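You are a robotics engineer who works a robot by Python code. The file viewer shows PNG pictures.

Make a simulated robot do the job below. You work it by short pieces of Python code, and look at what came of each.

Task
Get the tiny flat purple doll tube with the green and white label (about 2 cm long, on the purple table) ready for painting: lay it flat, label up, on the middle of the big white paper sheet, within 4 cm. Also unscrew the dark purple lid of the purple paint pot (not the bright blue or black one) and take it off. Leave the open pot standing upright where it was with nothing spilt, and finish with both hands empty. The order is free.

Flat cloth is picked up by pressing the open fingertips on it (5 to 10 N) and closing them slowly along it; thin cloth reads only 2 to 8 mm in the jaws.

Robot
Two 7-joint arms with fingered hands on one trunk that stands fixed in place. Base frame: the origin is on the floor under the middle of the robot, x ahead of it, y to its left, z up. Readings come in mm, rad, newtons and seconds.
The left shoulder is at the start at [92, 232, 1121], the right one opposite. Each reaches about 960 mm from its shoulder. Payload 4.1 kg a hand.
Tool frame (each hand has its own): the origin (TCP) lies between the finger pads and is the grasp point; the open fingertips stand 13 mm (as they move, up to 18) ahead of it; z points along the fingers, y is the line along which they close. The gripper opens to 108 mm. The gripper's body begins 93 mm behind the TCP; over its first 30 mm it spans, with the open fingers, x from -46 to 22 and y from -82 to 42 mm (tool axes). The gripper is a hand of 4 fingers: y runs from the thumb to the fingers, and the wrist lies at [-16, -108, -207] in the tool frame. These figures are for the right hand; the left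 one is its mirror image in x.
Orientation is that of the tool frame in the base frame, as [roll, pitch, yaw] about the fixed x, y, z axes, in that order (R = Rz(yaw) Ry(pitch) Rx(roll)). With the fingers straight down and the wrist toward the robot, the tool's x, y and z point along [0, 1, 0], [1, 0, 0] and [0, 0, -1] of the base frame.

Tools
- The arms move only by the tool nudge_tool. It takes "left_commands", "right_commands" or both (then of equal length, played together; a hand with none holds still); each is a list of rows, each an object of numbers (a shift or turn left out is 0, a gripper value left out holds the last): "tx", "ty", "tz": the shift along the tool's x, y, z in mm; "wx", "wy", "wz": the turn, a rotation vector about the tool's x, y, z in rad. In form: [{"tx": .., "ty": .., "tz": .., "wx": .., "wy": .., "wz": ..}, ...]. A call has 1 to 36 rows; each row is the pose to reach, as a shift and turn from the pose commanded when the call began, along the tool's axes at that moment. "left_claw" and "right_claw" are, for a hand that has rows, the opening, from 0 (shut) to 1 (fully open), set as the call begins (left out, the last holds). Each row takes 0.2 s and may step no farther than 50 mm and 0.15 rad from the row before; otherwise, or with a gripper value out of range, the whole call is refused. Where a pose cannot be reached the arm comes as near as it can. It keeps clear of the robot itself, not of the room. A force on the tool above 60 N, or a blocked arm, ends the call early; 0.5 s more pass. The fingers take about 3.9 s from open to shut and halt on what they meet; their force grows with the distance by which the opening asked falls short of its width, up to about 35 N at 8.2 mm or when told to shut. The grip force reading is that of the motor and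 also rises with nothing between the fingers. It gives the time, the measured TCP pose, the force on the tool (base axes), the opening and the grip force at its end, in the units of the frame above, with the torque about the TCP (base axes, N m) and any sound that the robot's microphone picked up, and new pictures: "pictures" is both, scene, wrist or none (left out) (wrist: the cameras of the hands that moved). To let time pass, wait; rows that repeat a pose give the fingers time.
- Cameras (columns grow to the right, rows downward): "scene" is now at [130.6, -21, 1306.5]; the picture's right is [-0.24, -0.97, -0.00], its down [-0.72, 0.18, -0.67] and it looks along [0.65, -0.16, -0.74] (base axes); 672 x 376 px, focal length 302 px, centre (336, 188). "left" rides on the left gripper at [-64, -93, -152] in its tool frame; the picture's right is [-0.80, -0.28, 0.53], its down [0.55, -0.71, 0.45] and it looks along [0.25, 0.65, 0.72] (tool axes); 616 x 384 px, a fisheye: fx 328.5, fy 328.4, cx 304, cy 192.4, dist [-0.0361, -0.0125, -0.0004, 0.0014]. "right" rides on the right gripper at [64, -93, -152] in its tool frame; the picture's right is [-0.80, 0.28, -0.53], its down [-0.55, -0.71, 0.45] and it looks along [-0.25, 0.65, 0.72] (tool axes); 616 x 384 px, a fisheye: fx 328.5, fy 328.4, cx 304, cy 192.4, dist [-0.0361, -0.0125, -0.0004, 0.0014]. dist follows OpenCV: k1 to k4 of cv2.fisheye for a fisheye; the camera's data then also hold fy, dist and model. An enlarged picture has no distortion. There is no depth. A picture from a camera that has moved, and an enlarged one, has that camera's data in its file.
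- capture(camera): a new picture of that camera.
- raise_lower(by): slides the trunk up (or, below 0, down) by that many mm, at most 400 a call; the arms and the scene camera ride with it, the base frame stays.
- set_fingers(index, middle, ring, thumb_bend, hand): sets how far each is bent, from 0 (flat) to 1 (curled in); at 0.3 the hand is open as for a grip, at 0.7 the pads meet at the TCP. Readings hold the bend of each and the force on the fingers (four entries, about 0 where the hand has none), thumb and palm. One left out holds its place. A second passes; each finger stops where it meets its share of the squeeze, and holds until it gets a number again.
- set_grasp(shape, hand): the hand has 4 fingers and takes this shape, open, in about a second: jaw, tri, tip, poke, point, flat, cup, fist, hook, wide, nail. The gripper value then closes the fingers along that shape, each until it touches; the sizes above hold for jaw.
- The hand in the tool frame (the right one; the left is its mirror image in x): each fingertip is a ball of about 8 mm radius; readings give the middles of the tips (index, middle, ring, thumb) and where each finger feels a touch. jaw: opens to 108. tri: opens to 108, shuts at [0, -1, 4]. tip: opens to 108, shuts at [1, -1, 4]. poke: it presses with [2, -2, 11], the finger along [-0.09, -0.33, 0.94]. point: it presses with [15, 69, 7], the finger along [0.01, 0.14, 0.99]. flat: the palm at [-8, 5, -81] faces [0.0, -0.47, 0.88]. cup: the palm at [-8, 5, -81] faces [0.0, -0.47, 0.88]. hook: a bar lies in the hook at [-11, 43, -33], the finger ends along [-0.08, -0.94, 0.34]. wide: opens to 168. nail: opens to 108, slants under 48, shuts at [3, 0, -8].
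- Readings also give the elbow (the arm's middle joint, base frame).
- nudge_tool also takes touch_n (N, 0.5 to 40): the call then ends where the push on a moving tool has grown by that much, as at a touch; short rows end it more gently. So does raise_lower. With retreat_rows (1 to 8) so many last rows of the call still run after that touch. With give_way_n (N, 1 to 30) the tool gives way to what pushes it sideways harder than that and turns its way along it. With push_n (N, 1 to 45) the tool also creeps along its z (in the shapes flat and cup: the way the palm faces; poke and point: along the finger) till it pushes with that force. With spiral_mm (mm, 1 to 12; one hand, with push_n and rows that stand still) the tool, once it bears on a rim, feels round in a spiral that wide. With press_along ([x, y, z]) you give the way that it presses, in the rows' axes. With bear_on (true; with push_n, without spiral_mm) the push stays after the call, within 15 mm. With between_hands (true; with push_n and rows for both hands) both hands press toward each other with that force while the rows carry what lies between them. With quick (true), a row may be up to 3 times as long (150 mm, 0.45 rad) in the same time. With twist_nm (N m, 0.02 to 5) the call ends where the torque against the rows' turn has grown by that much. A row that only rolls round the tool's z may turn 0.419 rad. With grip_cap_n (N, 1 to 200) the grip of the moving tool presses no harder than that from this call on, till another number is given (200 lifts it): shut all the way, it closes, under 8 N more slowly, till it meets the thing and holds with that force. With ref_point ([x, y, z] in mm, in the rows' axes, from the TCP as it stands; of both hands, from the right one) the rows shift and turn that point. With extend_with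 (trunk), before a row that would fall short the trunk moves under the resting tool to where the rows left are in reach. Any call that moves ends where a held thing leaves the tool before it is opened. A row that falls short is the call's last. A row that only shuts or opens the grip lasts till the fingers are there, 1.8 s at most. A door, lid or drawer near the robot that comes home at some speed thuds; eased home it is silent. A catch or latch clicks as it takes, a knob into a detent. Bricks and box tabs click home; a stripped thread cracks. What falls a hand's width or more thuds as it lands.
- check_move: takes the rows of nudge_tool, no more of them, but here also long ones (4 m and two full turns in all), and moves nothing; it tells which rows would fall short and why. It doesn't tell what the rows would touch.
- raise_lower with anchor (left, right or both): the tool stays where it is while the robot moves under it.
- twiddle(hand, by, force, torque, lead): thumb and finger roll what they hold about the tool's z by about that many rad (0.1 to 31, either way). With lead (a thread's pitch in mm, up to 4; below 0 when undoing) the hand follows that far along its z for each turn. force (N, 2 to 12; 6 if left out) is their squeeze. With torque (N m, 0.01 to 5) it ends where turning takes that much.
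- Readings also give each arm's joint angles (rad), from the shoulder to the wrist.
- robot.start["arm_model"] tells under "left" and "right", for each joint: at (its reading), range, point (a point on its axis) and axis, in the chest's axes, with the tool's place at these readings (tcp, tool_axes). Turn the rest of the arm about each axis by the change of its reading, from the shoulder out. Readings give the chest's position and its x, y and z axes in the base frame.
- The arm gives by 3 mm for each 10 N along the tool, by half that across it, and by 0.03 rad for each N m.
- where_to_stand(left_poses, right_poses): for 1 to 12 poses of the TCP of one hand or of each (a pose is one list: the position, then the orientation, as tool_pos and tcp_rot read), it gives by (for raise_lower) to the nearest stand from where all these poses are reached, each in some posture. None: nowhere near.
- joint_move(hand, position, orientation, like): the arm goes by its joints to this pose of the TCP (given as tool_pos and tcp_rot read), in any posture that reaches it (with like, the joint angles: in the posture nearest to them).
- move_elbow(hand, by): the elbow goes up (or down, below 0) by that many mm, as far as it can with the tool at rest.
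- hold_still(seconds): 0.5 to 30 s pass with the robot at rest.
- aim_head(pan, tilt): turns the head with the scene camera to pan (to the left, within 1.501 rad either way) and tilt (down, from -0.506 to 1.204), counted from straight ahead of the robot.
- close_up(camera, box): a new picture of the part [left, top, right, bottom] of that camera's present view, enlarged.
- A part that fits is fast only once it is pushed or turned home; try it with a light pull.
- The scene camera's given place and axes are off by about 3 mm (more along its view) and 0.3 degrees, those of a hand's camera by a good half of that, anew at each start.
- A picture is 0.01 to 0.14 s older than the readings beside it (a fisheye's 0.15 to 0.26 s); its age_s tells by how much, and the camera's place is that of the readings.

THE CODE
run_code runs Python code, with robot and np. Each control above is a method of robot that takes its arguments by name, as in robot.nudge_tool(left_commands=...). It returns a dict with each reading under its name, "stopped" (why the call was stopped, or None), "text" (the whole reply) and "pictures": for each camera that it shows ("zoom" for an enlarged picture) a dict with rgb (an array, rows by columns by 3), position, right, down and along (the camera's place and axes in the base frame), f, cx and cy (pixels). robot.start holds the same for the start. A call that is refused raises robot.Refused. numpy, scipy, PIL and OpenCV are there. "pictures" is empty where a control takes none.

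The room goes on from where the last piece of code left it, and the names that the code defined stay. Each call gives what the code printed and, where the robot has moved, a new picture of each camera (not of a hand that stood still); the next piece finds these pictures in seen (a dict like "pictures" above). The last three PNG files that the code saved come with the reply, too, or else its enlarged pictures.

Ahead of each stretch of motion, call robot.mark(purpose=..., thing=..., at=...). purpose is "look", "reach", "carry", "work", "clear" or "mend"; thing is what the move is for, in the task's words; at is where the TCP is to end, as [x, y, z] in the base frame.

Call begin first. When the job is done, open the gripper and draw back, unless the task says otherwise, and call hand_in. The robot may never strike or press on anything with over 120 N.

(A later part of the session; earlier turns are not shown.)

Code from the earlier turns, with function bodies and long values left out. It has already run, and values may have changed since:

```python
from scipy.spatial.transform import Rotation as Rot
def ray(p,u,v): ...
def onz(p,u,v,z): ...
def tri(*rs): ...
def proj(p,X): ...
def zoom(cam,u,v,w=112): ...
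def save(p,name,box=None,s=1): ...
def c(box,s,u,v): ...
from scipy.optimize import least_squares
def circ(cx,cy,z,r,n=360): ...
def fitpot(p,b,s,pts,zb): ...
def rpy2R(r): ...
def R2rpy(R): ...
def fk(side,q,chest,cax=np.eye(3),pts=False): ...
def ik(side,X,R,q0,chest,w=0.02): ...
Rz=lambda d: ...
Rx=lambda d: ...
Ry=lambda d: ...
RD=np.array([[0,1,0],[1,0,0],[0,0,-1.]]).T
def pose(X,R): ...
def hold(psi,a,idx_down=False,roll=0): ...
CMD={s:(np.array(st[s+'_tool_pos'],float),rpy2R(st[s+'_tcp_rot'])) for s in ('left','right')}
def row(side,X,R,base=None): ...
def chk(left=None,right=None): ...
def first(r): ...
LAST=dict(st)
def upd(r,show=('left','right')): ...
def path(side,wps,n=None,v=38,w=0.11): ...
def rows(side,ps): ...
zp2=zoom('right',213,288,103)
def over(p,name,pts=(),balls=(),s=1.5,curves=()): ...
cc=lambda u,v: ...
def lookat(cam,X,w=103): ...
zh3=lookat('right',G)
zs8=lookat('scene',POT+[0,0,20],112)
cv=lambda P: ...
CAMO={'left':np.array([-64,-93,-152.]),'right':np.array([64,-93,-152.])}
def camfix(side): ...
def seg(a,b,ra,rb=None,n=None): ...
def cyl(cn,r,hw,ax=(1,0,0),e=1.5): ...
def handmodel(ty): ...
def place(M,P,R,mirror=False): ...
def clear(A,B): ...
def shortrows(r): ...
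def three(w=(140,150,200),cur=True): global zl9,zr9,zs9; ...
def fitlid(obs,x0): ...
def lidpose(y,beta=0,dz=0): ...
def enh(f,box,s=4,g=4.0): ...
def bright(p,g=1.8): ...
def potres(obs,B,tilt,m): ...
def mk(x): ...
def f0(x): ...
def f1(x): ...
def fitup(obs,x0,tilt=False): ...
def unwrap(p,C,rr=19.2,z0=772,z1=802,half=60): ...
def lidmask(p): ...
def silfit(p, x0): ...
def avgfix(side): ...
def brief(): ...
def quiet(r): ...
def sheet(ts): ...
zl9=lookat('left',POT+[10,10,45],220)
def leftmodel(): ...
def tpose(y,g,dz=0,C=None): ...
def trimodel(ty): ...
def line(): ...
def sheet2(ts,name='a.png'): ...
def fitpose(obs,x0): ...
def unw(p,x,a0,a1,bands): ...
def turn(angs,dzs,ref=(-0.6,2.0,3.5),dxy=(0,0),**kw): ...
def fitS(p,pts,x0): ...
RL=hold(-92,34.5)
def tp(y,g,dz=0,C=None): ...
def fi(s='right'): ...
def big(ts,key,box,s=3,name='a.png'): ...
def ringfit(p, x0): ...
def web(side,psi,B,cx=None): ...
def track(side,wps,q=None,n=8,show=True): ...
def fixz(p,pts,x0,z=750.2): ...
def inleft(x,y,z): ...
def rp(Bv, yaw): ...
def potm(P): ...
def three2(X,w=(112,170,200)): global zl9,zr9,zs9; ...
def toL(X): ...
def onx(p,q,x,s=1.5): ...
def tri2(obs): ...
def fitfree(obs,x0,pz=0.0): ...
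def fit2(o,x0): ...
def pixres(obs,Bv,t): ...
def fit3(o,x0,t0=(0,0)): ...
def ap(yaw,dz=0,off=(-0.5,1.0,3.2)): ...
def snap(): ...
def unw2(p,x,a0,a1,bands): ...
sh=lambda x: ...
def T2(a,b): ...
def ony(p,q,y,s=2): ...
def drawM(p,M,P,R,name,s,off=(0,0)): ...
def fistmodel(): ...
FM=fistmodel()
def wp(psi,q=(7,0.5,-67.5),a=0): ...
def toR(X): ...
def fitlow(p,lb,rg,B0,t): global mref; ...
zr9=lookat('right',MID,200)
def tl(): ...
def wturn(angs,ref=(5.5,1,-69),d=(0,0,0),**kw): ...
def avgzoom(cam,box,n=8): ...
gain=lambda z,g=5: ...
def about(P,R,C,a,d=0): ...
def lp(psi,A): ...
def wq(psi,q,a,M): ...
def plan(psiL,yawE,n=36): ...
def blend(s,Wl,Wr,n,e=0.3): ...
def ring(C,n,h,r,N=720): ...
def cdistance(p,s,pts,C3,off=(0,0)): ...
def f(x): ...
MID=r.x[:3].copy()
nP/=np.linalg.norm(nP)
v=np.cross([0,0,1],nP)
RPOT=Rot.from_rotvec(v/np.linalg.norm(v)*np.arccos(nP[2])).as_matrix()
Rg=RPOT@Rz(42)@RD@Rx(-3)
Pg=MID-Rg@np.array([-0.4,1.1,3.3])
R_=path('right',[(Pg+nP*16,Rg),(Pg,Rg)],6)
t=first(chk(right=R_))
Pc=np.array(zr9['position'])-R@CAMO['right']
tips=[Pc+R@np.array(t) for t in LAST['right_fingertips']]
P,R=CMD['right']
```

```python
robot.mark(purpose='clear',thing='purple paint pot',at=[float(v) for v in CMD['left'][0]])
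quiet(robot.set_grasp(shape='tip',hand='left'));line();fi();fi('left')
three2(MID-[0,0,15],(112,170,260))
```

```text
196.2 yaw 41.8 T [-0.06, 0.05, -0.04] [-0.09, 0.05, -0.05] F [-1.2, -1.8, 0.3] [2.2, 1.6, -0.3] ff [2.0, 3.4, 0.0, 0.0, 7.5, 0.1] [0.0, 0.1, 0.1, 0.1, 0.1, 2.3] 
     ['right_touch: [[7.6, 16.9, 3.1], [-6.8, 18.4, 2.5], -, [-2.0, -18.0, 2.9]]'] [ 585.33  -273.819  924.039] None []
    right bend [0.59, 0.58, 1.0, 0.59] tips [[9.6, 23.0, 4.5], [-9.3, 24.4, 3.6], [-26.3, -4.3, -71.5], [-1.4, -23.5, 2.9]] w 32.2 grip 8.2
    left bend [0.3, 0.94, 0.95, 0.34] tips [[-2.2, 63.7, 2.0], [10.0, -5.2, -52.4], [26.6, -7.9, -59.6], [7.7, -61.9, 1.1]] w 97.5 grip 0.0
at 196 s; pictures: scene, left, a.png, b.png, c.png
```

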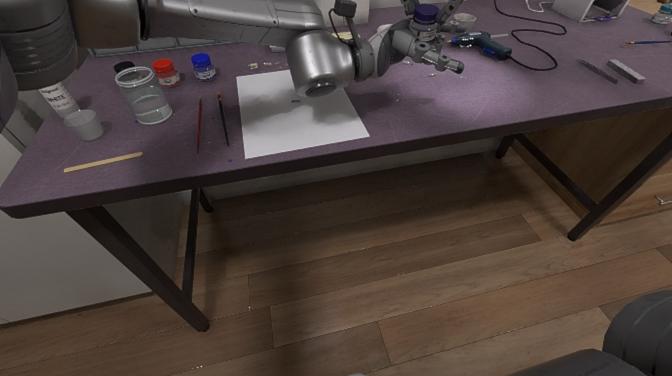

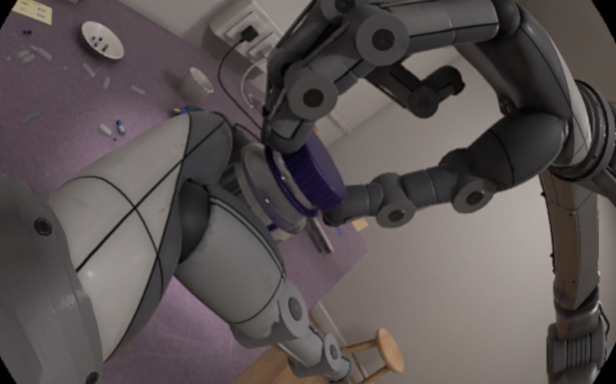

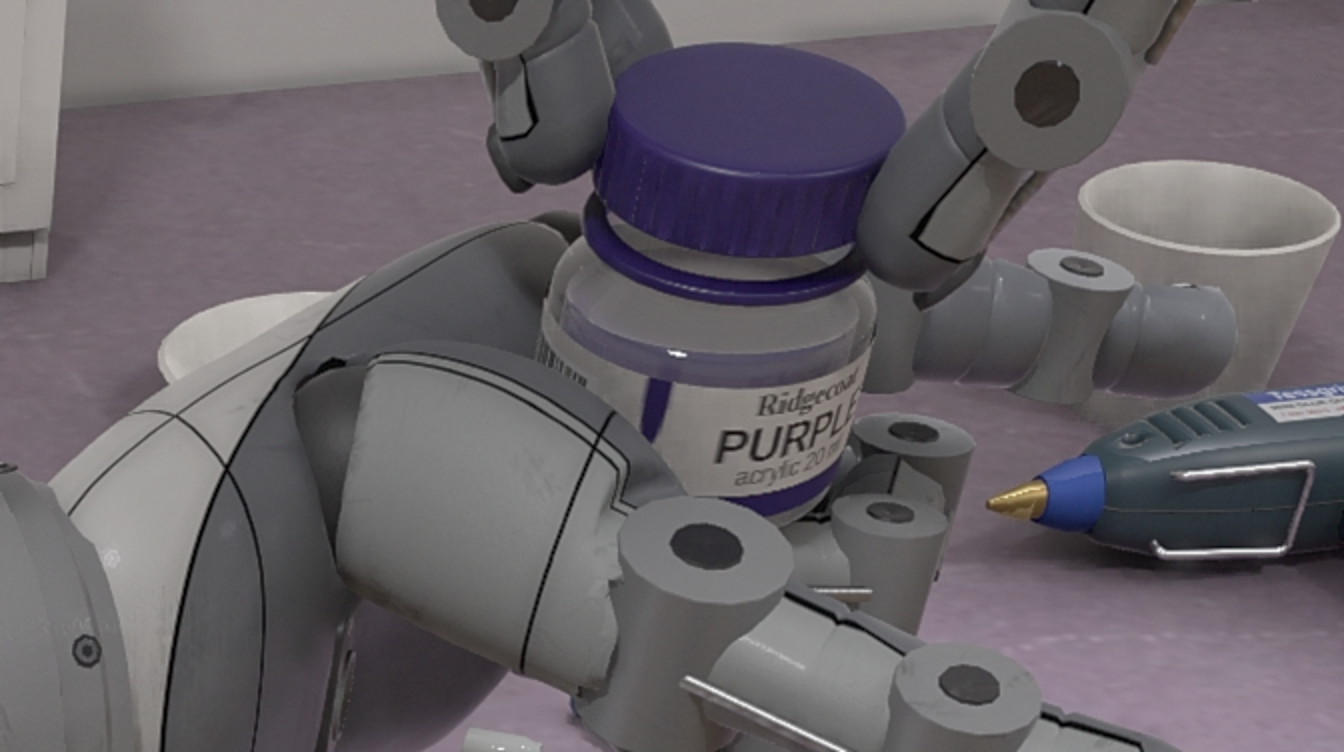

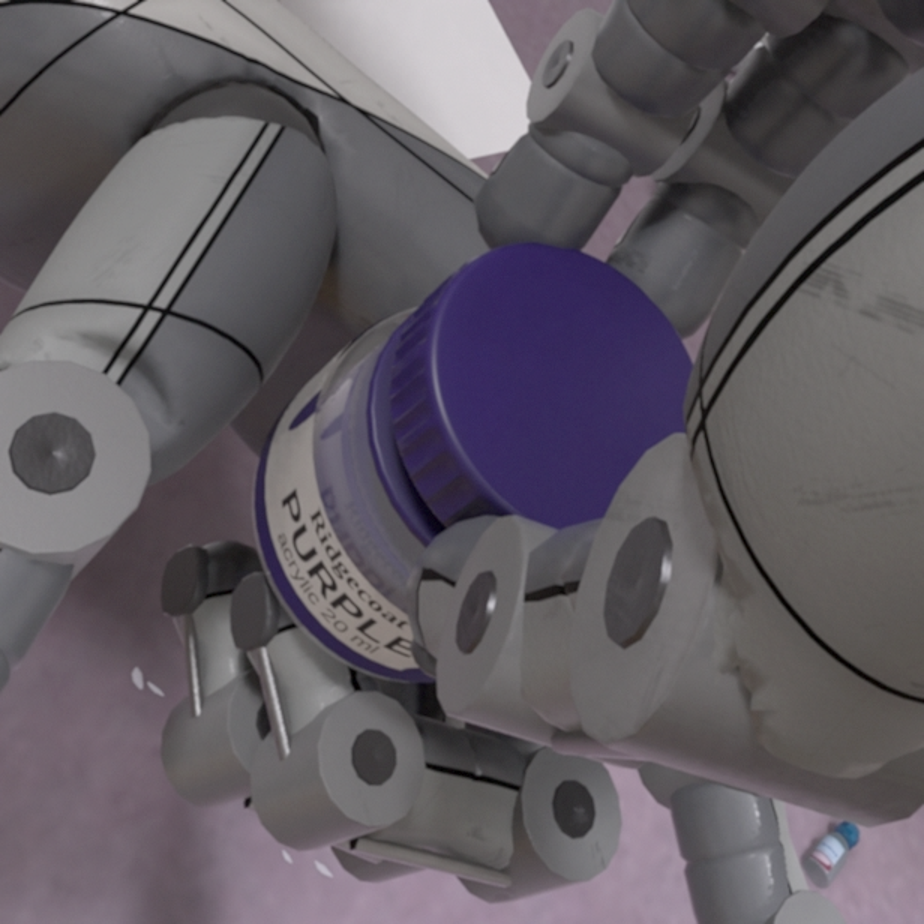

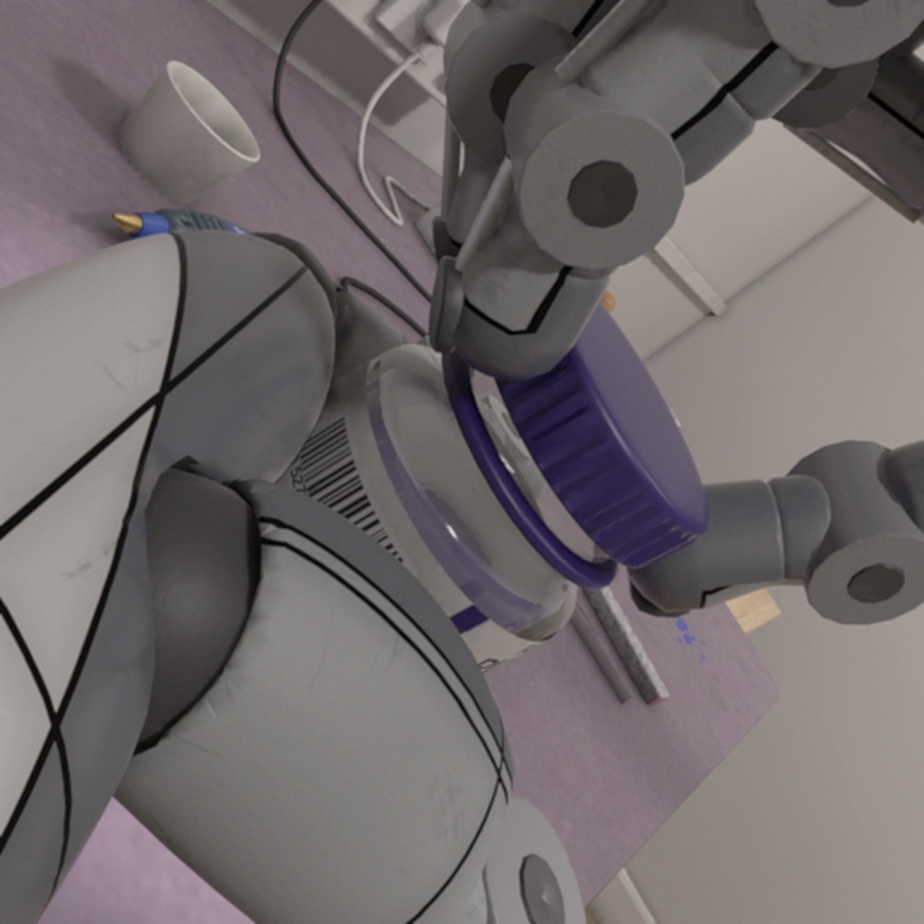

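```python
HOME=np.array([590.3,-480.4,750.0])
P,R=CMD['right'];PL0,RL0=CMD['left'];zl_=RL0[:,2]
QL=np.array([-0.3,0.3,3.3])
def rt(yaw,g,C): 
    R=Rz(yaw)@RD@Rx(g);return np.array(C)-R@QL,R
Ce=HOME+[0,0,41.5+10]
Wr=[(P+zl_*14+[0,0,4],R),(P+zl_*58+[4,0,8],rt(41,-7,Ce)[1]),rt(39,-5,[560,-405,895]),rt(37,-4.5,[584,-468,838]),rt(36,-4.5,Ce)]
Wl=[CMD['left'],(PL0+[2,2,-4],hold(-118,2)),(np.array([568,-348,850.]),hold(-106,16)),(np.array([586,-405,800.]),hold(-95,30)),(np.array([591.6,-440,772.]),RL)]
L_,R_=blend([0,.12,.30,.56,.82,1.],Wl,Wr,24,0.35)
print(first(chk(left=L_,right=R_)))
for l,r in list(zip(L_,R_))[::2]:
    Lm=place(handmodel(50),*l);Rm=place(trimodel(24),*r,True);pm=potm(r[0])
    print(clear(Lm,Rm)[0],clear(Lm,pm)[0],round(min((v[:,2]-v[:,3]).min() for v in Lm.values()),1))
track('right',R_[5::6]);track('left',L_[5::6])
```

```text
every row is in reach
(14.1, 'palm', 'middle') (-3.4, 'thumb', 'pot') 817.9
(20.0, 'palm', 'middle') (0.1, 'thumb', 'pot') 817.9
(27.3, 'index', 'middle') (5.3, 'middle', 'pot') 819.7
(37.5, 'index', 'middle') (9.4, 'middle', 'pot') 820.9
(39.7, 'index', 'middle') (19.4, 'index', 'pot') 830.0
(39.7, 'index', 'middle') (22.6, 'index', 'pot') 829.2
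(45.6, 'index', 'middle') (35.9, 'index', 'pot') 820.4
(51.4, 'index', 'index') (46.4, 'index', 'pot') 808.1
(50.7, 'index', 'index') (48.3, 'index', 'pot') 792.5
(46.6, 'index', 'index') (45.2, 'index', 'pot') 779.5
(41.3, 'index', 'index') (39.8, 'index', 'pot') 768.3
(36.2, 'index', 'index') (34.8, 'index', 'pot') 759.6
right [ 1.97  1.65 -1.71  1.73 -0.93  0.94  2.78] 0.0 0.0 elbow [ 194. -570. 1055.] wr [ 474. -402. 1122.] [ 503. -377. 1082.] low 1076
right [ 1.91  1.75 -1.74  1.64 -0.86  1.02  2.6 ] 0.0 0.0 elbow [ 162. -585. 1037.] wr [ 471. -481. 1104.] [ 500. -457. 1064.] low 1064
right [ 1.77  1.76 -1.8   1.51 -0.76  0.96  2.36] 0.0 0.0 elbow [ 161. -591. 1022.] wr [ 492. -551. 1047.] [ 521. -529. 1006.] low 1006
right [ 1.68  1.75 -1.84  1.5  -0.7   0.86  2.27] 0.0 0.0 elbow [ 166. -592. 1013.] wr [ 499. -567. 1003.] [ 528. -545.  961.] low 961
left [ 1.86  0.36 -1.73  1.27 -1.89 -0.41 -0.87] 0.0 0.0 elbow [ 458.  192. 1002.] wr [563. -93. 867.] [ 571. -147.  867.] low 865
left [ 1.63  0.35 -1.32  1.36 -1.95  0.17 -1.24] 0.0 0.001 elbow [472. 214. 925.] wr [ 529. -111.  888.] [ 547. -163.  879.] low 868
left [ 1.66  0.15 -1.23  1.23 -2.29  0.6  -1.05] 0.0 0.0 elbow [461. 135. 919.] wr [ 499. -195.  890.] [ 527. -238.  869.] low 869
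left [ 1.72 -0.02 -1.26  1.01 -2.28  0.67 -1.09] 0.0 0.0 elbow [438.  70. 918.] wr [ 490. -257.  876.] [ 521. -294.  851.] low 851
at 196 s; pictures: scene
```

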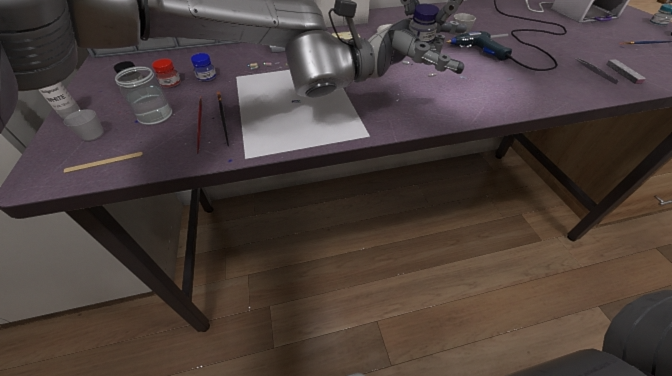

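```python
p=robot.capture(camera='scene')['pictures']['scene']
def ground(p,u,v,z=750):
    d=np.array(p['along'])+np.array(p['right'])*(u-p['cx'])/p['f']+np.array(p['down'])*(v-p['cy'])/p['f'];o=np.array(p['position']);return o+d*(z-o[2])/d[2]
print('small white bit',ground(p,432,74))
print(min(clear(place(handmodel(46),*l),potm(r[0]))[0] for l,r in list(zip(L_,R_))[5:]))
robot.mark(purpose='carry',thing='purple paint pot',at=[float(v) for v in R_[-1][0]-[0,0,10]])
quiet(robot.nudge_tool(left_commands=rows('left',L_),right_commands=rows('right',R_),left_claw=76/108));line();fi();fi('left')
print(CMD)
three2(HOME+[0,0,32],(112,170,130))
```

```text
small white bit [ 707.432 -389.991  750.   ]
(7.0, 'middle', 'pot')
201.7 yaw 36.5 T [-0.03, 0.01, 0.03] [0.02, -0.01, -0.03] F [0.1, 0.1, -0.6] [1.0, 0.0, 0.8] ff [3.4, 4.4, 0.0, 0.0, 8.0, 0.0] [0.0, 0.1, 0.1, 0.1, 0.1, 0.0] 
     ['right_touch: [[6.5, 18.4, 3.0], [-7.6, 19.1, 2.8], -, [-1.0, -16.7, 3.1]]'] [ 590.811 -478.58   804.037] None []
    right bend [0.59, 0.58, 1.0, 0.58] tips [[8.6, 22.2, 4.0], [-10.8, 24.6, 4.5], [-26.3, -4.3, -71.5], [-1.5, -24.4, 3.6]] w 32.3 grip 9.6
    left bend [0.41, 0.93, 0.95, 0.41] tips [[0.4, 46.4, 4.8], [10.1, -4.0, -51.5], [27.5, -7.5, -59.1], [5.5, -45.8, 3.1]] w 77.9 grip 0.0
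{'left': (array([ 593.172, -442.449,  772.544]), array([[ 0.016,  1.   , -0.025],
       [ 0.564, -0.03 , -0.825],
       [-0.825, -0.001, -0.564]])), 'right': (array([ 590.811, -478.58 ,  804.037]), array([[-0.594,  0.802,  0.067],
       [ 0.804,  0.592,  0.052],
       [ 0.002,  0.084, -0.996]]))}
at 202 s; pictures: scene, right, left, a.png, b.png, c.png
```

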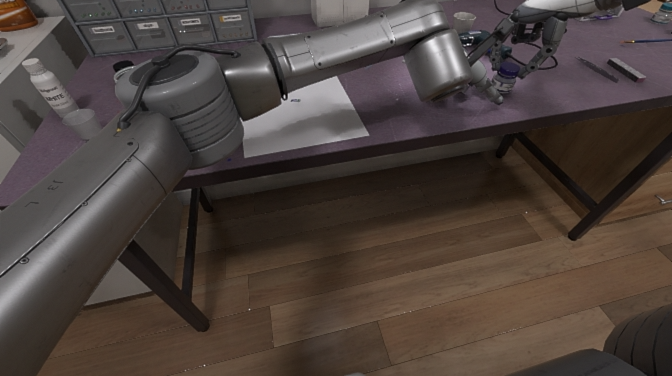

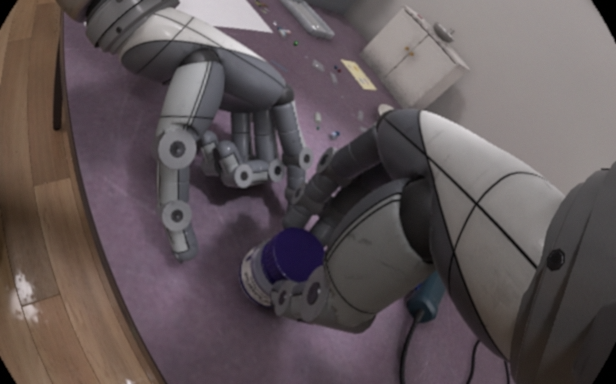

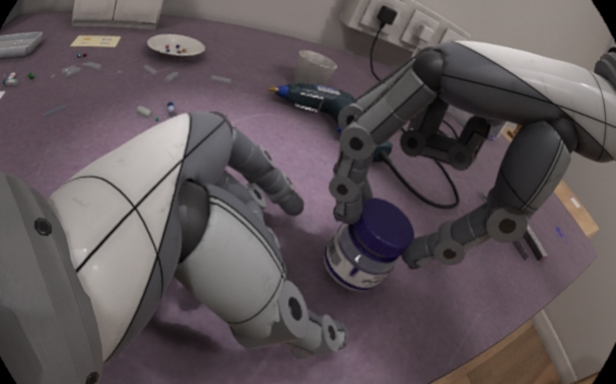

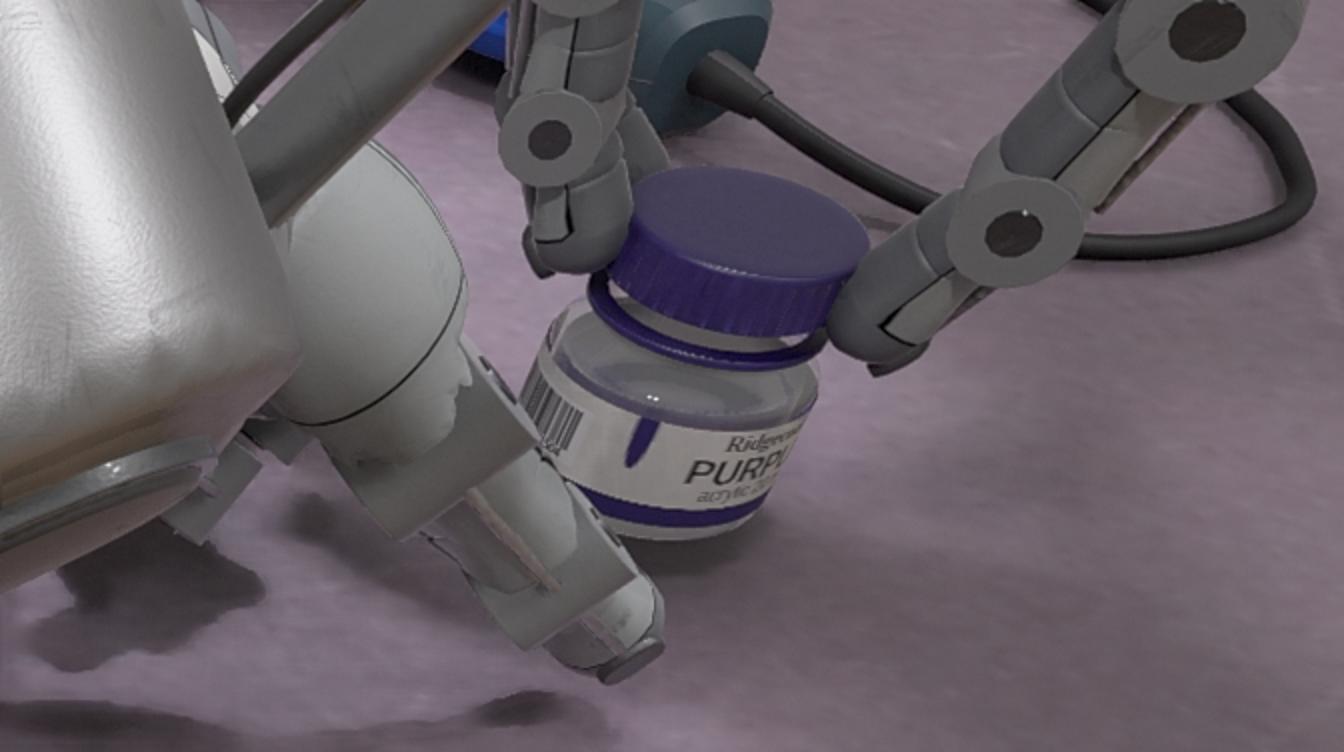

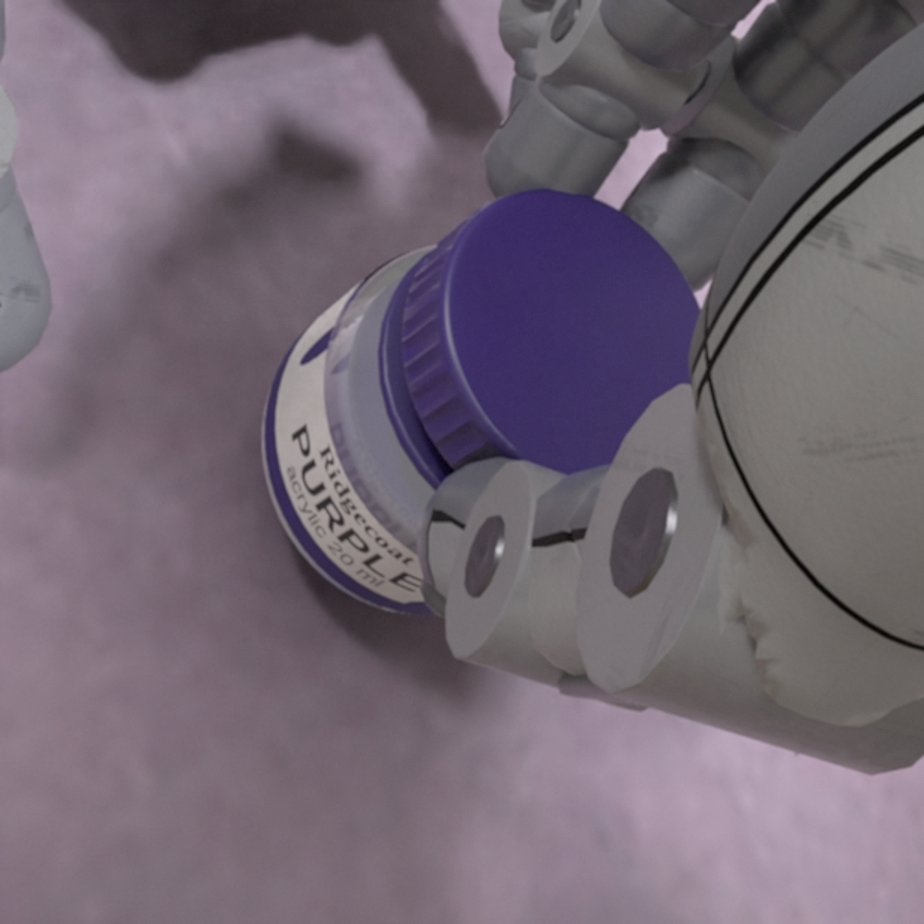

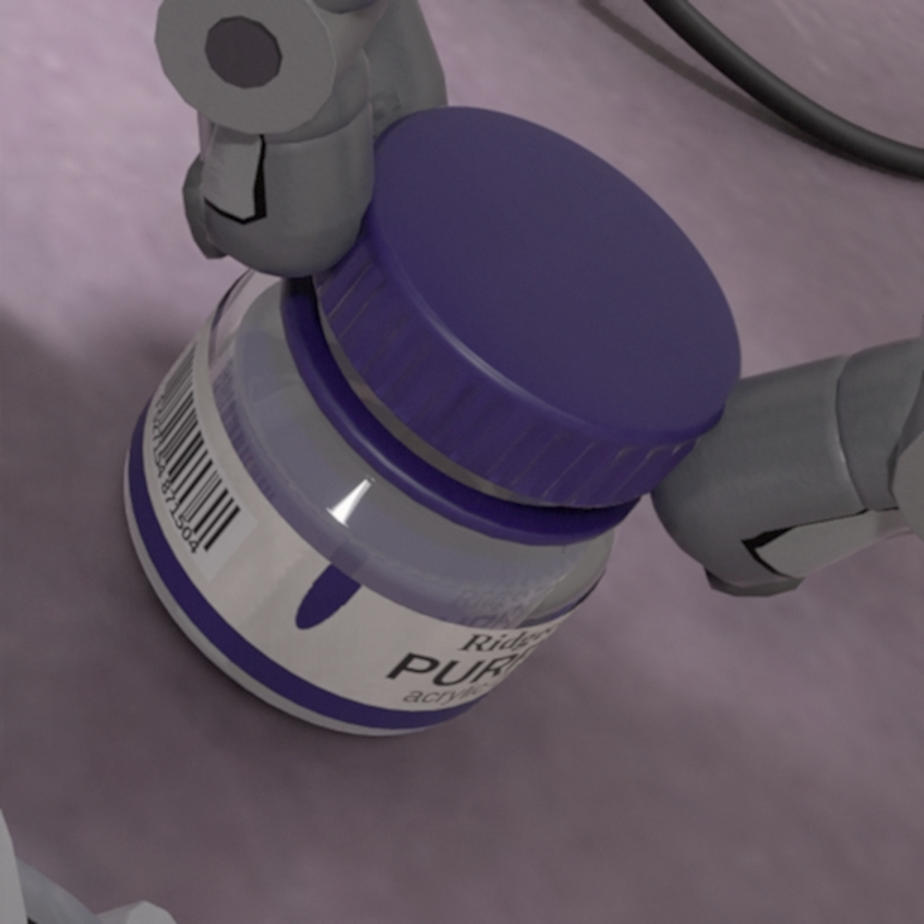

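```python
def potfit(views,x0,fix=None):
    # x: bottom xyz, tilt xy, htop, hband_up, hband_lo
    def f(x):
        n=[x[3],x[4],1];out=[]
        for p,s,top,bu,bl in views:
            for pts,h,r in((top,x[5],18.3),(bu,x[6],21.5),(bl,x[7],21.5)):
                if pts: out+=list(cdistance(p,s,pts,ring(x[:3],n,h,r)))
        out+=[(x[7]-3.0)*20]
        if fix: out+=fix(x)
        return np.array(out)
    r=least_squares(f,list(x0)+[0,0,45.7,6,3],x_scale=[1,1,1,.02,.02,1,1,1]);return r.x,np.std(r.fun)
VL=(zl9,1.5,[(450,106),(520,120),(600,156),(670,215),(720,285),(741,360),(400,120),(390,265),(440,330),(520,393),(600,428),(680,436)],[(145,450),(160,530),(205,600),(270,660),(340,697),(410,711)],[(130,470),(148,555),(200,630),(270,688),(340,721),(400,729)])
VR=(zr9,1.5,[(545,190),(600,200),(650,235),(690,285),(490,203),(447,290),(452,350),(485,420)],[(276,420),(283,480),(310,535),(350,578),(400,603)],[(265,430),(275,495),(305,553),(350,593)])
for V in([VL],[VR],[VL,VR]): print(potfit(V,HOME+[0,0,10]))
x,_=potfit([VL,VR],HOME+[0,0,10]);n=[x[3],x[4],1]
cs=[ring(x[:3],n,h,r) for h,r in((x[5],18.3),(x[6],21.5),(x[7],21.5),(0,20.5))]
az=[x[:3]+np.array([21.5*np.cos(a),21.5*np.sin(a),14]) for a in np.radians([165,185,205])]
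over(bright(zr9,1.4),'b.png',pts=az,curves=cs);over(bright(zl9,1.4),'c.png',pts=az,curves=cs)
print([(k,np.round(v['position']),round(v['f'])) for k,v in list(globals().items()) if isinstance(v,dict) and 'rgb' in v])
```

```text
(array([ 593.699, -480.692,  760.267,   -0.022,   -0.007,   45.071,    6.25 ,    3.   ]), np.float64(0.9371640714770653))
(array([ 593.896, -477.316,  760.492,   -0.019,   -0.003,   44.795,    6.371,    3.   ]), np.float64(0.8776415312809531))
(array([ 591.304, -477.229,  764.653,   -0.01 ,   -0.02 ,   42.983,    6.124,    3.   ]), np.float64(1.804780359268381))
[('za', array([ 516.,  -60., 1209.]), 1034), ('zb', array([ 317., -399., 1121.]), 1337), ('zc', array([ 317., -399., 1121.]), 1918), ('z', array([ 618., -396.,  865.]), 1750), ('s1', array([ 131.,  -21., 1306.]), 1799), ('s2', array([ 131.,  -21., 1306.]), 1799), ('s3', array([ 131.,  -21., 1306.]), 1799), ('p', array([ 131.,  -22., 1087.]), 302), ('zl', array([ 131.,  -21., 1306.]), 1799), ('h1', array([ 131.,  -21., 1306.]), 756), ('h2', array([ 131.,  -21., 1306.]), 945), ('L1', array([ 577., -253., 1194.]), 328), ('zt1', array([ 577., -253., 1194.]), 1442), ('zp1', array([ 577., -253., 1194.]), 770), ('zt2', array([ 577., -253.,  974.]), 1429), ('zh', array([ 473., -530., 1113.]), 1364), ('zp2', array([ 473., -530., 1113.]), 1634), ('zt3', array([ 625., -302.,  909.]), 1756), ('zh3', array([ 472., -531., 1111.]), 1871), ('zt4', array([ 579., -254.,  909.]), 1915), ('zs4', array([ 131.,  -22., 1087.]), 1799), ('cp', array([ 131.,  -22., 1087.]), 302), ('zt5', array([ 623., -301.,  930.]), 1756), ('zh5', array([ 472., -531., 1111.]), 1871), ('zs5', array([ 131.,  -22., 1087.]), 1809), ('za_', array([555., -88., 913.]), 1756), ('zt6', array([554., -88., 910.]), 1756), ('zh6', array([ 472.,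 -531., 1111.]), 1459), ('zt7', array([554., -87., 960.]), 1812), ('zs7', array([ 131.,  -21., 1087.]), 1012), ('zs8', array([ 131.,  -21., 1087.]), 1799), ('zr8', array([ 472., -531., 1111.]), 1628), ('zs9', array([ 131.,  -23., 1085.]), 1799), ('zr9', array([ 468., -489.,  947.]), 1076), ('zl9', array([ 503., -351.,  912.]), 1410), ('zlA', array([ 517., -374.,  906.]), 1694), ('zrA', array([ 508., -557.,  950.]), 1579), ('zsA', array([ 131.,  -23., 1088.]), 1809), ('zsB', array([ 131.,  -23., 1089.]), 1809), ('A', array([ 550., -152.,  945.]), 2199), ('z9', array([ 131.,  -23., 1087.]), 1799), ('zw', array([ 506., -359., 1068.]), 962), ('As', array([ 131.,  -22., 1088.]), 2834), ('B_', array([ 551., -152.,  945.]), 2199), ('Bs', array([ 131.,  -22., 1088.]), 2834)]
at 202 s; pictures: b.png, c.png
```

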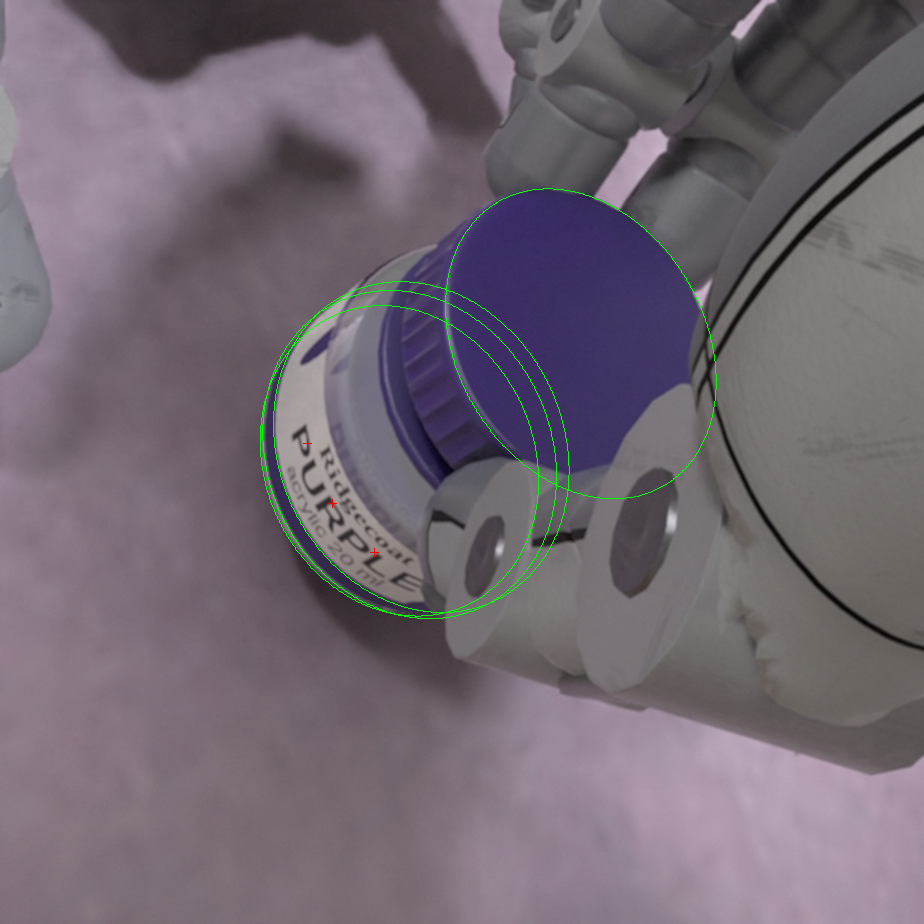

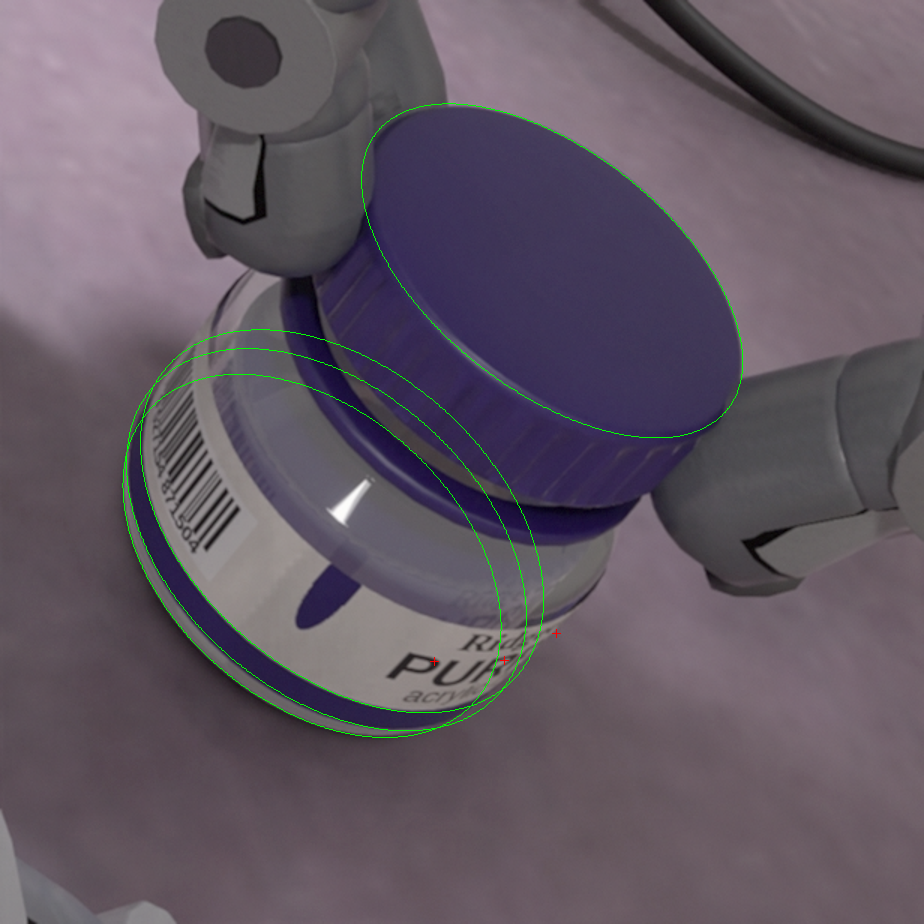

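```python
az=[HOME+np.array([21.5*np.cos(a),21.5*np.sin(a),14]) for a in np.radians([165,185,205])]
over(bright(zh3,1.4),'d.png',pts=az,curves=[ring(HOME,[0,0,1],44.7,18.3)])
P,R=CMD['right'];C=P+R@QL
R1=Rz(-7)@Ry(1.1)@Rx(-0.3)@R
C1=C+[-2.6,-1.4,0]
def at(dz): return (C1+[0,0,dz]-R1@QL,R1)
PLg=np.array([590.4,-477.0,765.5])
L_,R_=blend([0,.55,1],[(np.array([591,-462,767.]),RL),(PLg,RL)],[at(-4),at(-7.5)],7,0.4)
for dz in(-9,-10.2,-11.2,-12,-12.8,-13.6,-14.4): L_.append((PLg,RL));R_.append(at(dz))
print(first(chk(left=L_,right=R_)),clear(place(handmodel(36),PLg,RL),place(trimodel(24),*at(-10.5),True))[:3],clear(place(handmodel(36),PLg,RL),potm(at(-10.5)[0]+[0,-3,0]))[:2])
```

```text
every row is in reach [(5.5, 'middle', 'index'), (7.5, 'index', 'middle'), (12.5, 'index', 'index')] [(4.9, 'thumb', 'pot'), (8.8, 'index', 'pot')]
at 202 s; pictures: scene, d.png
```

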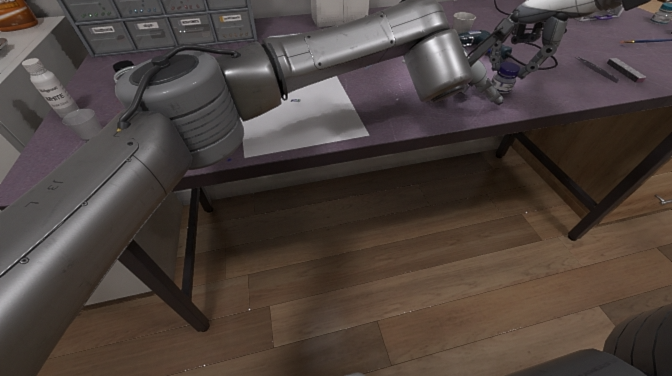

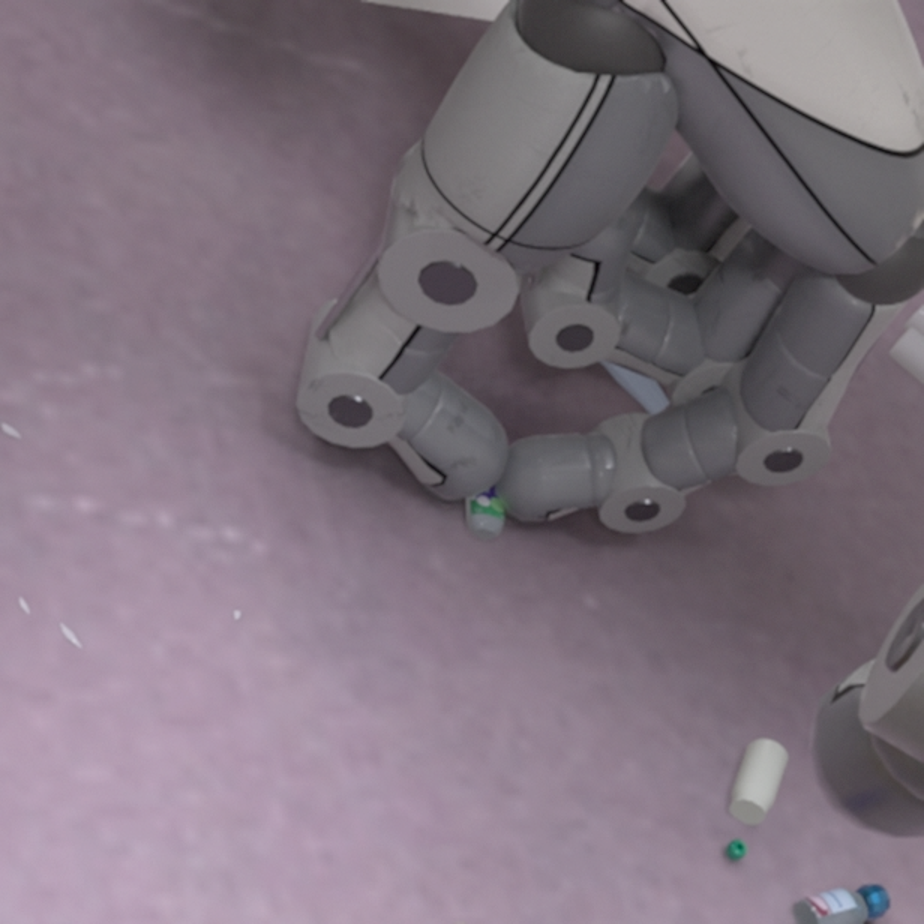

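```python
over(bright(zp2,1.4),'d.png',pts=az,curves=[ring(HOME,[0,0,1],44.7,18.3)])
over(bright(zs8,1.4),'e.png',s=2)
```

```text
at 202 s; pictures: d.png, e.png
```

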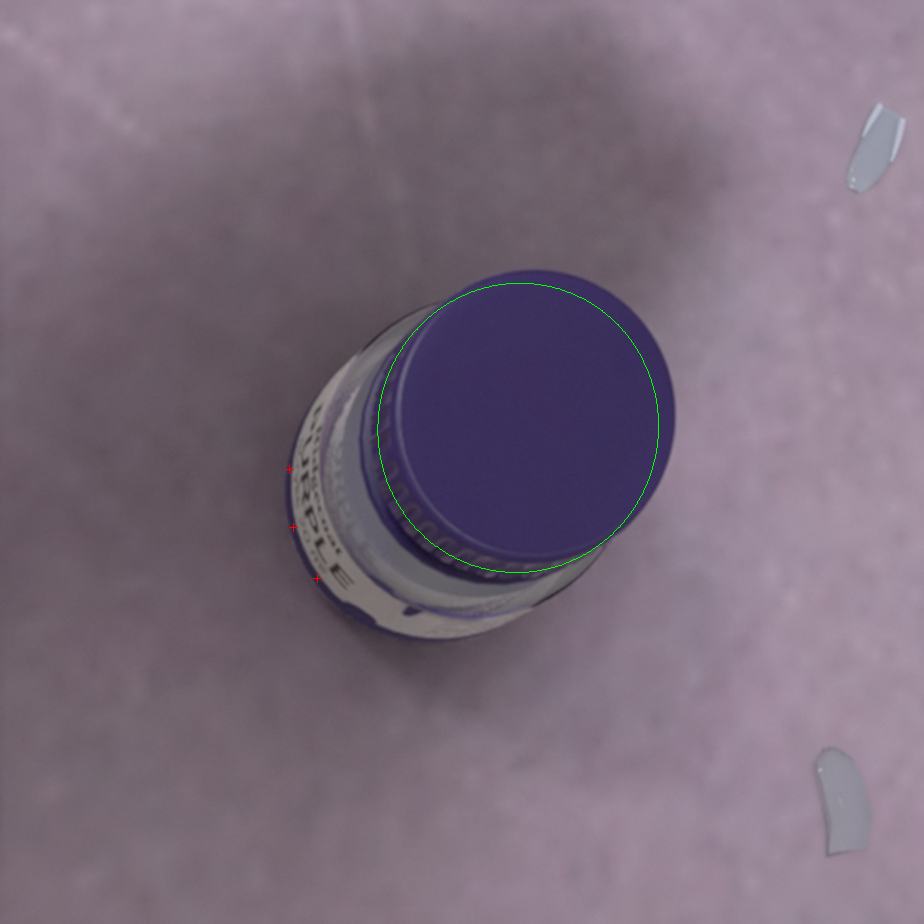

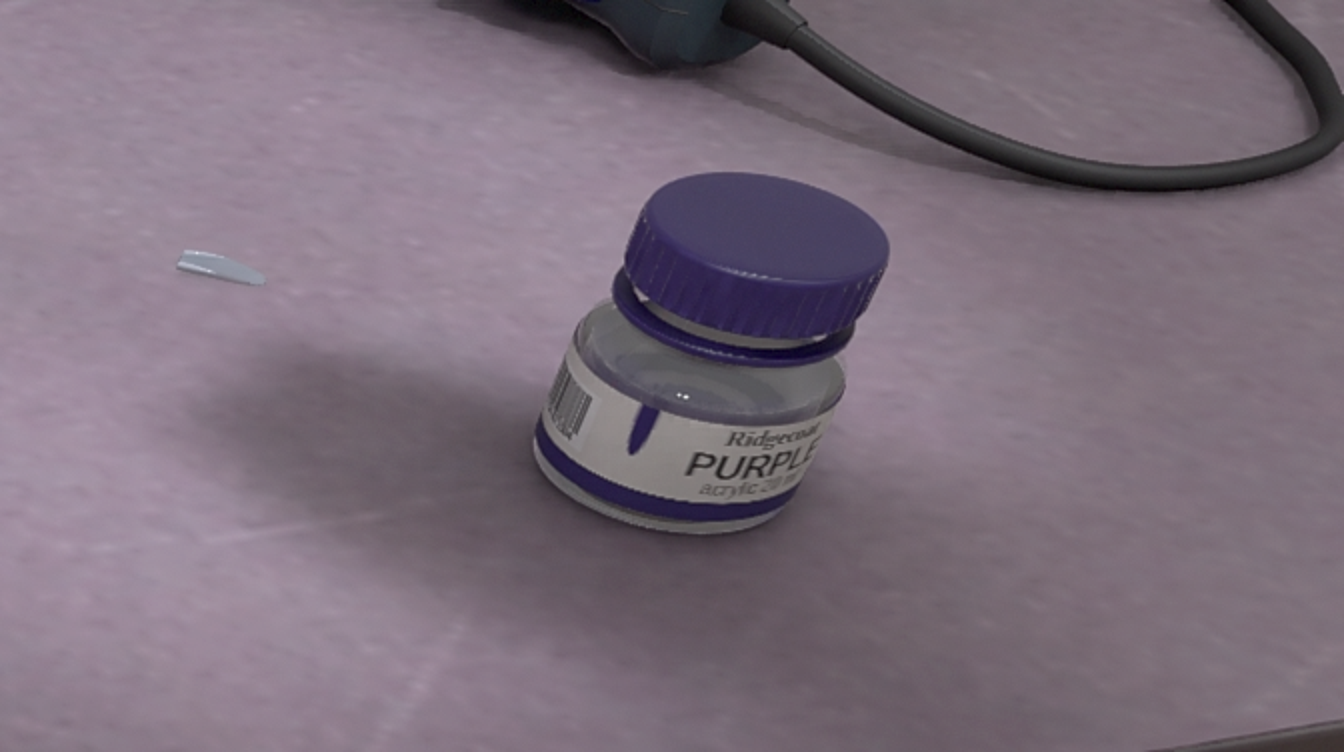

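```python
R1=Rz(-12)@Ry(1.1)@Rx(-0.3)@R;C1=C+[-2.0,-1.6,0]
PLg=np.array([591.0,-477.2,765.5])
L_,R_=blend([0,.55,1],[(np.array([591.5,-462,767.]),RL),(PLg,RL)],[at(-4),at(-7.5)],7,0.4)
for dz in(-9,-10.2,-11.2,-12,-12.8,-13.6,-14.4): L_.append((PLg,RL));R_.append(at(dz))
t=first(chk(left=L_,right=R_));print(t)
if t.startswith('every'):
    robot.mark(purpose='carry',thing='purple paint pot',at=[float(v) for v in at(-10.5)[0]])
    quiet(robot.nudge_tool(left_commands=rows('left',L_),right_commands=rows('right',R_),left_claw=58/108,touch_n=2.5));line();fi();fi('left')
    print(CMD,LAST['right_tool_pos'],LAST['left_tool_pos'])
    three2(HOME+[0,0,22],(112,170,150))
```

```text
every row is in reach
204.6 yaw 24.5 T [0.04, 0.0, 0.02] [0.04, 0.02, 0.0] F [0.4, 0.6, 2.2] [0.4, 0.4, -0.3] ff [3.5, 5.1, 0.0, 0.0, 8.5, 0.0] [0.0, 0.0, 0.0, 0.0, 0.3, 0.0] 
     ['right_touch: [[8.3, 17.6, 3.4], [-7.4, 18.8, 3.3], -, [-0.6, -17.2, 2.8]]'] [ 589.214 -479.834  793.056] stopped in row 11 (right hand): the force on the tool changed by as much as was asked; the commanded pose now lies on the row's line, as far along as the tool got []
    right bend [0.59, 0.58, 1.0, 0.58] tips [[10.1, 21.8, 3.7], [-9.7, 24.2, 4.1], [-26.3, -4.3, -71.5], [-1.5, -24.4, 3.6]] w 31.5 grip 10.3
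    left bend [0.48, 0.93, 0.95, 0.46] tips [[-0.1, 37.1, 4.1], [10.1, -4.0, -51.5], [27.5, -7.5, -59.1], [2.9, -37.1, 2.2]] w 59.9 grip 0.1
{'left': (array([ 590.462, -477.207,  765.374]), array([[ 0.02 ,  0.999, -0.035],
       [ 0.566, -0.04 , -0.824],
       [-0.824, -0.004, -0.566]])), 'right': (array([ 589.214, -479.834,  793.056]), array([[-0.414,  0.908,  0.055],
       [ 0.91 ,  0.413,  0.034],
       [ 0.008,  0.065, -0.998]]))} [588.4, -480.1, 792.9] [590.9, -476.9, 764.9]
at 205 s; pictures: scene, right, left, a.png, b.png, c.png
```

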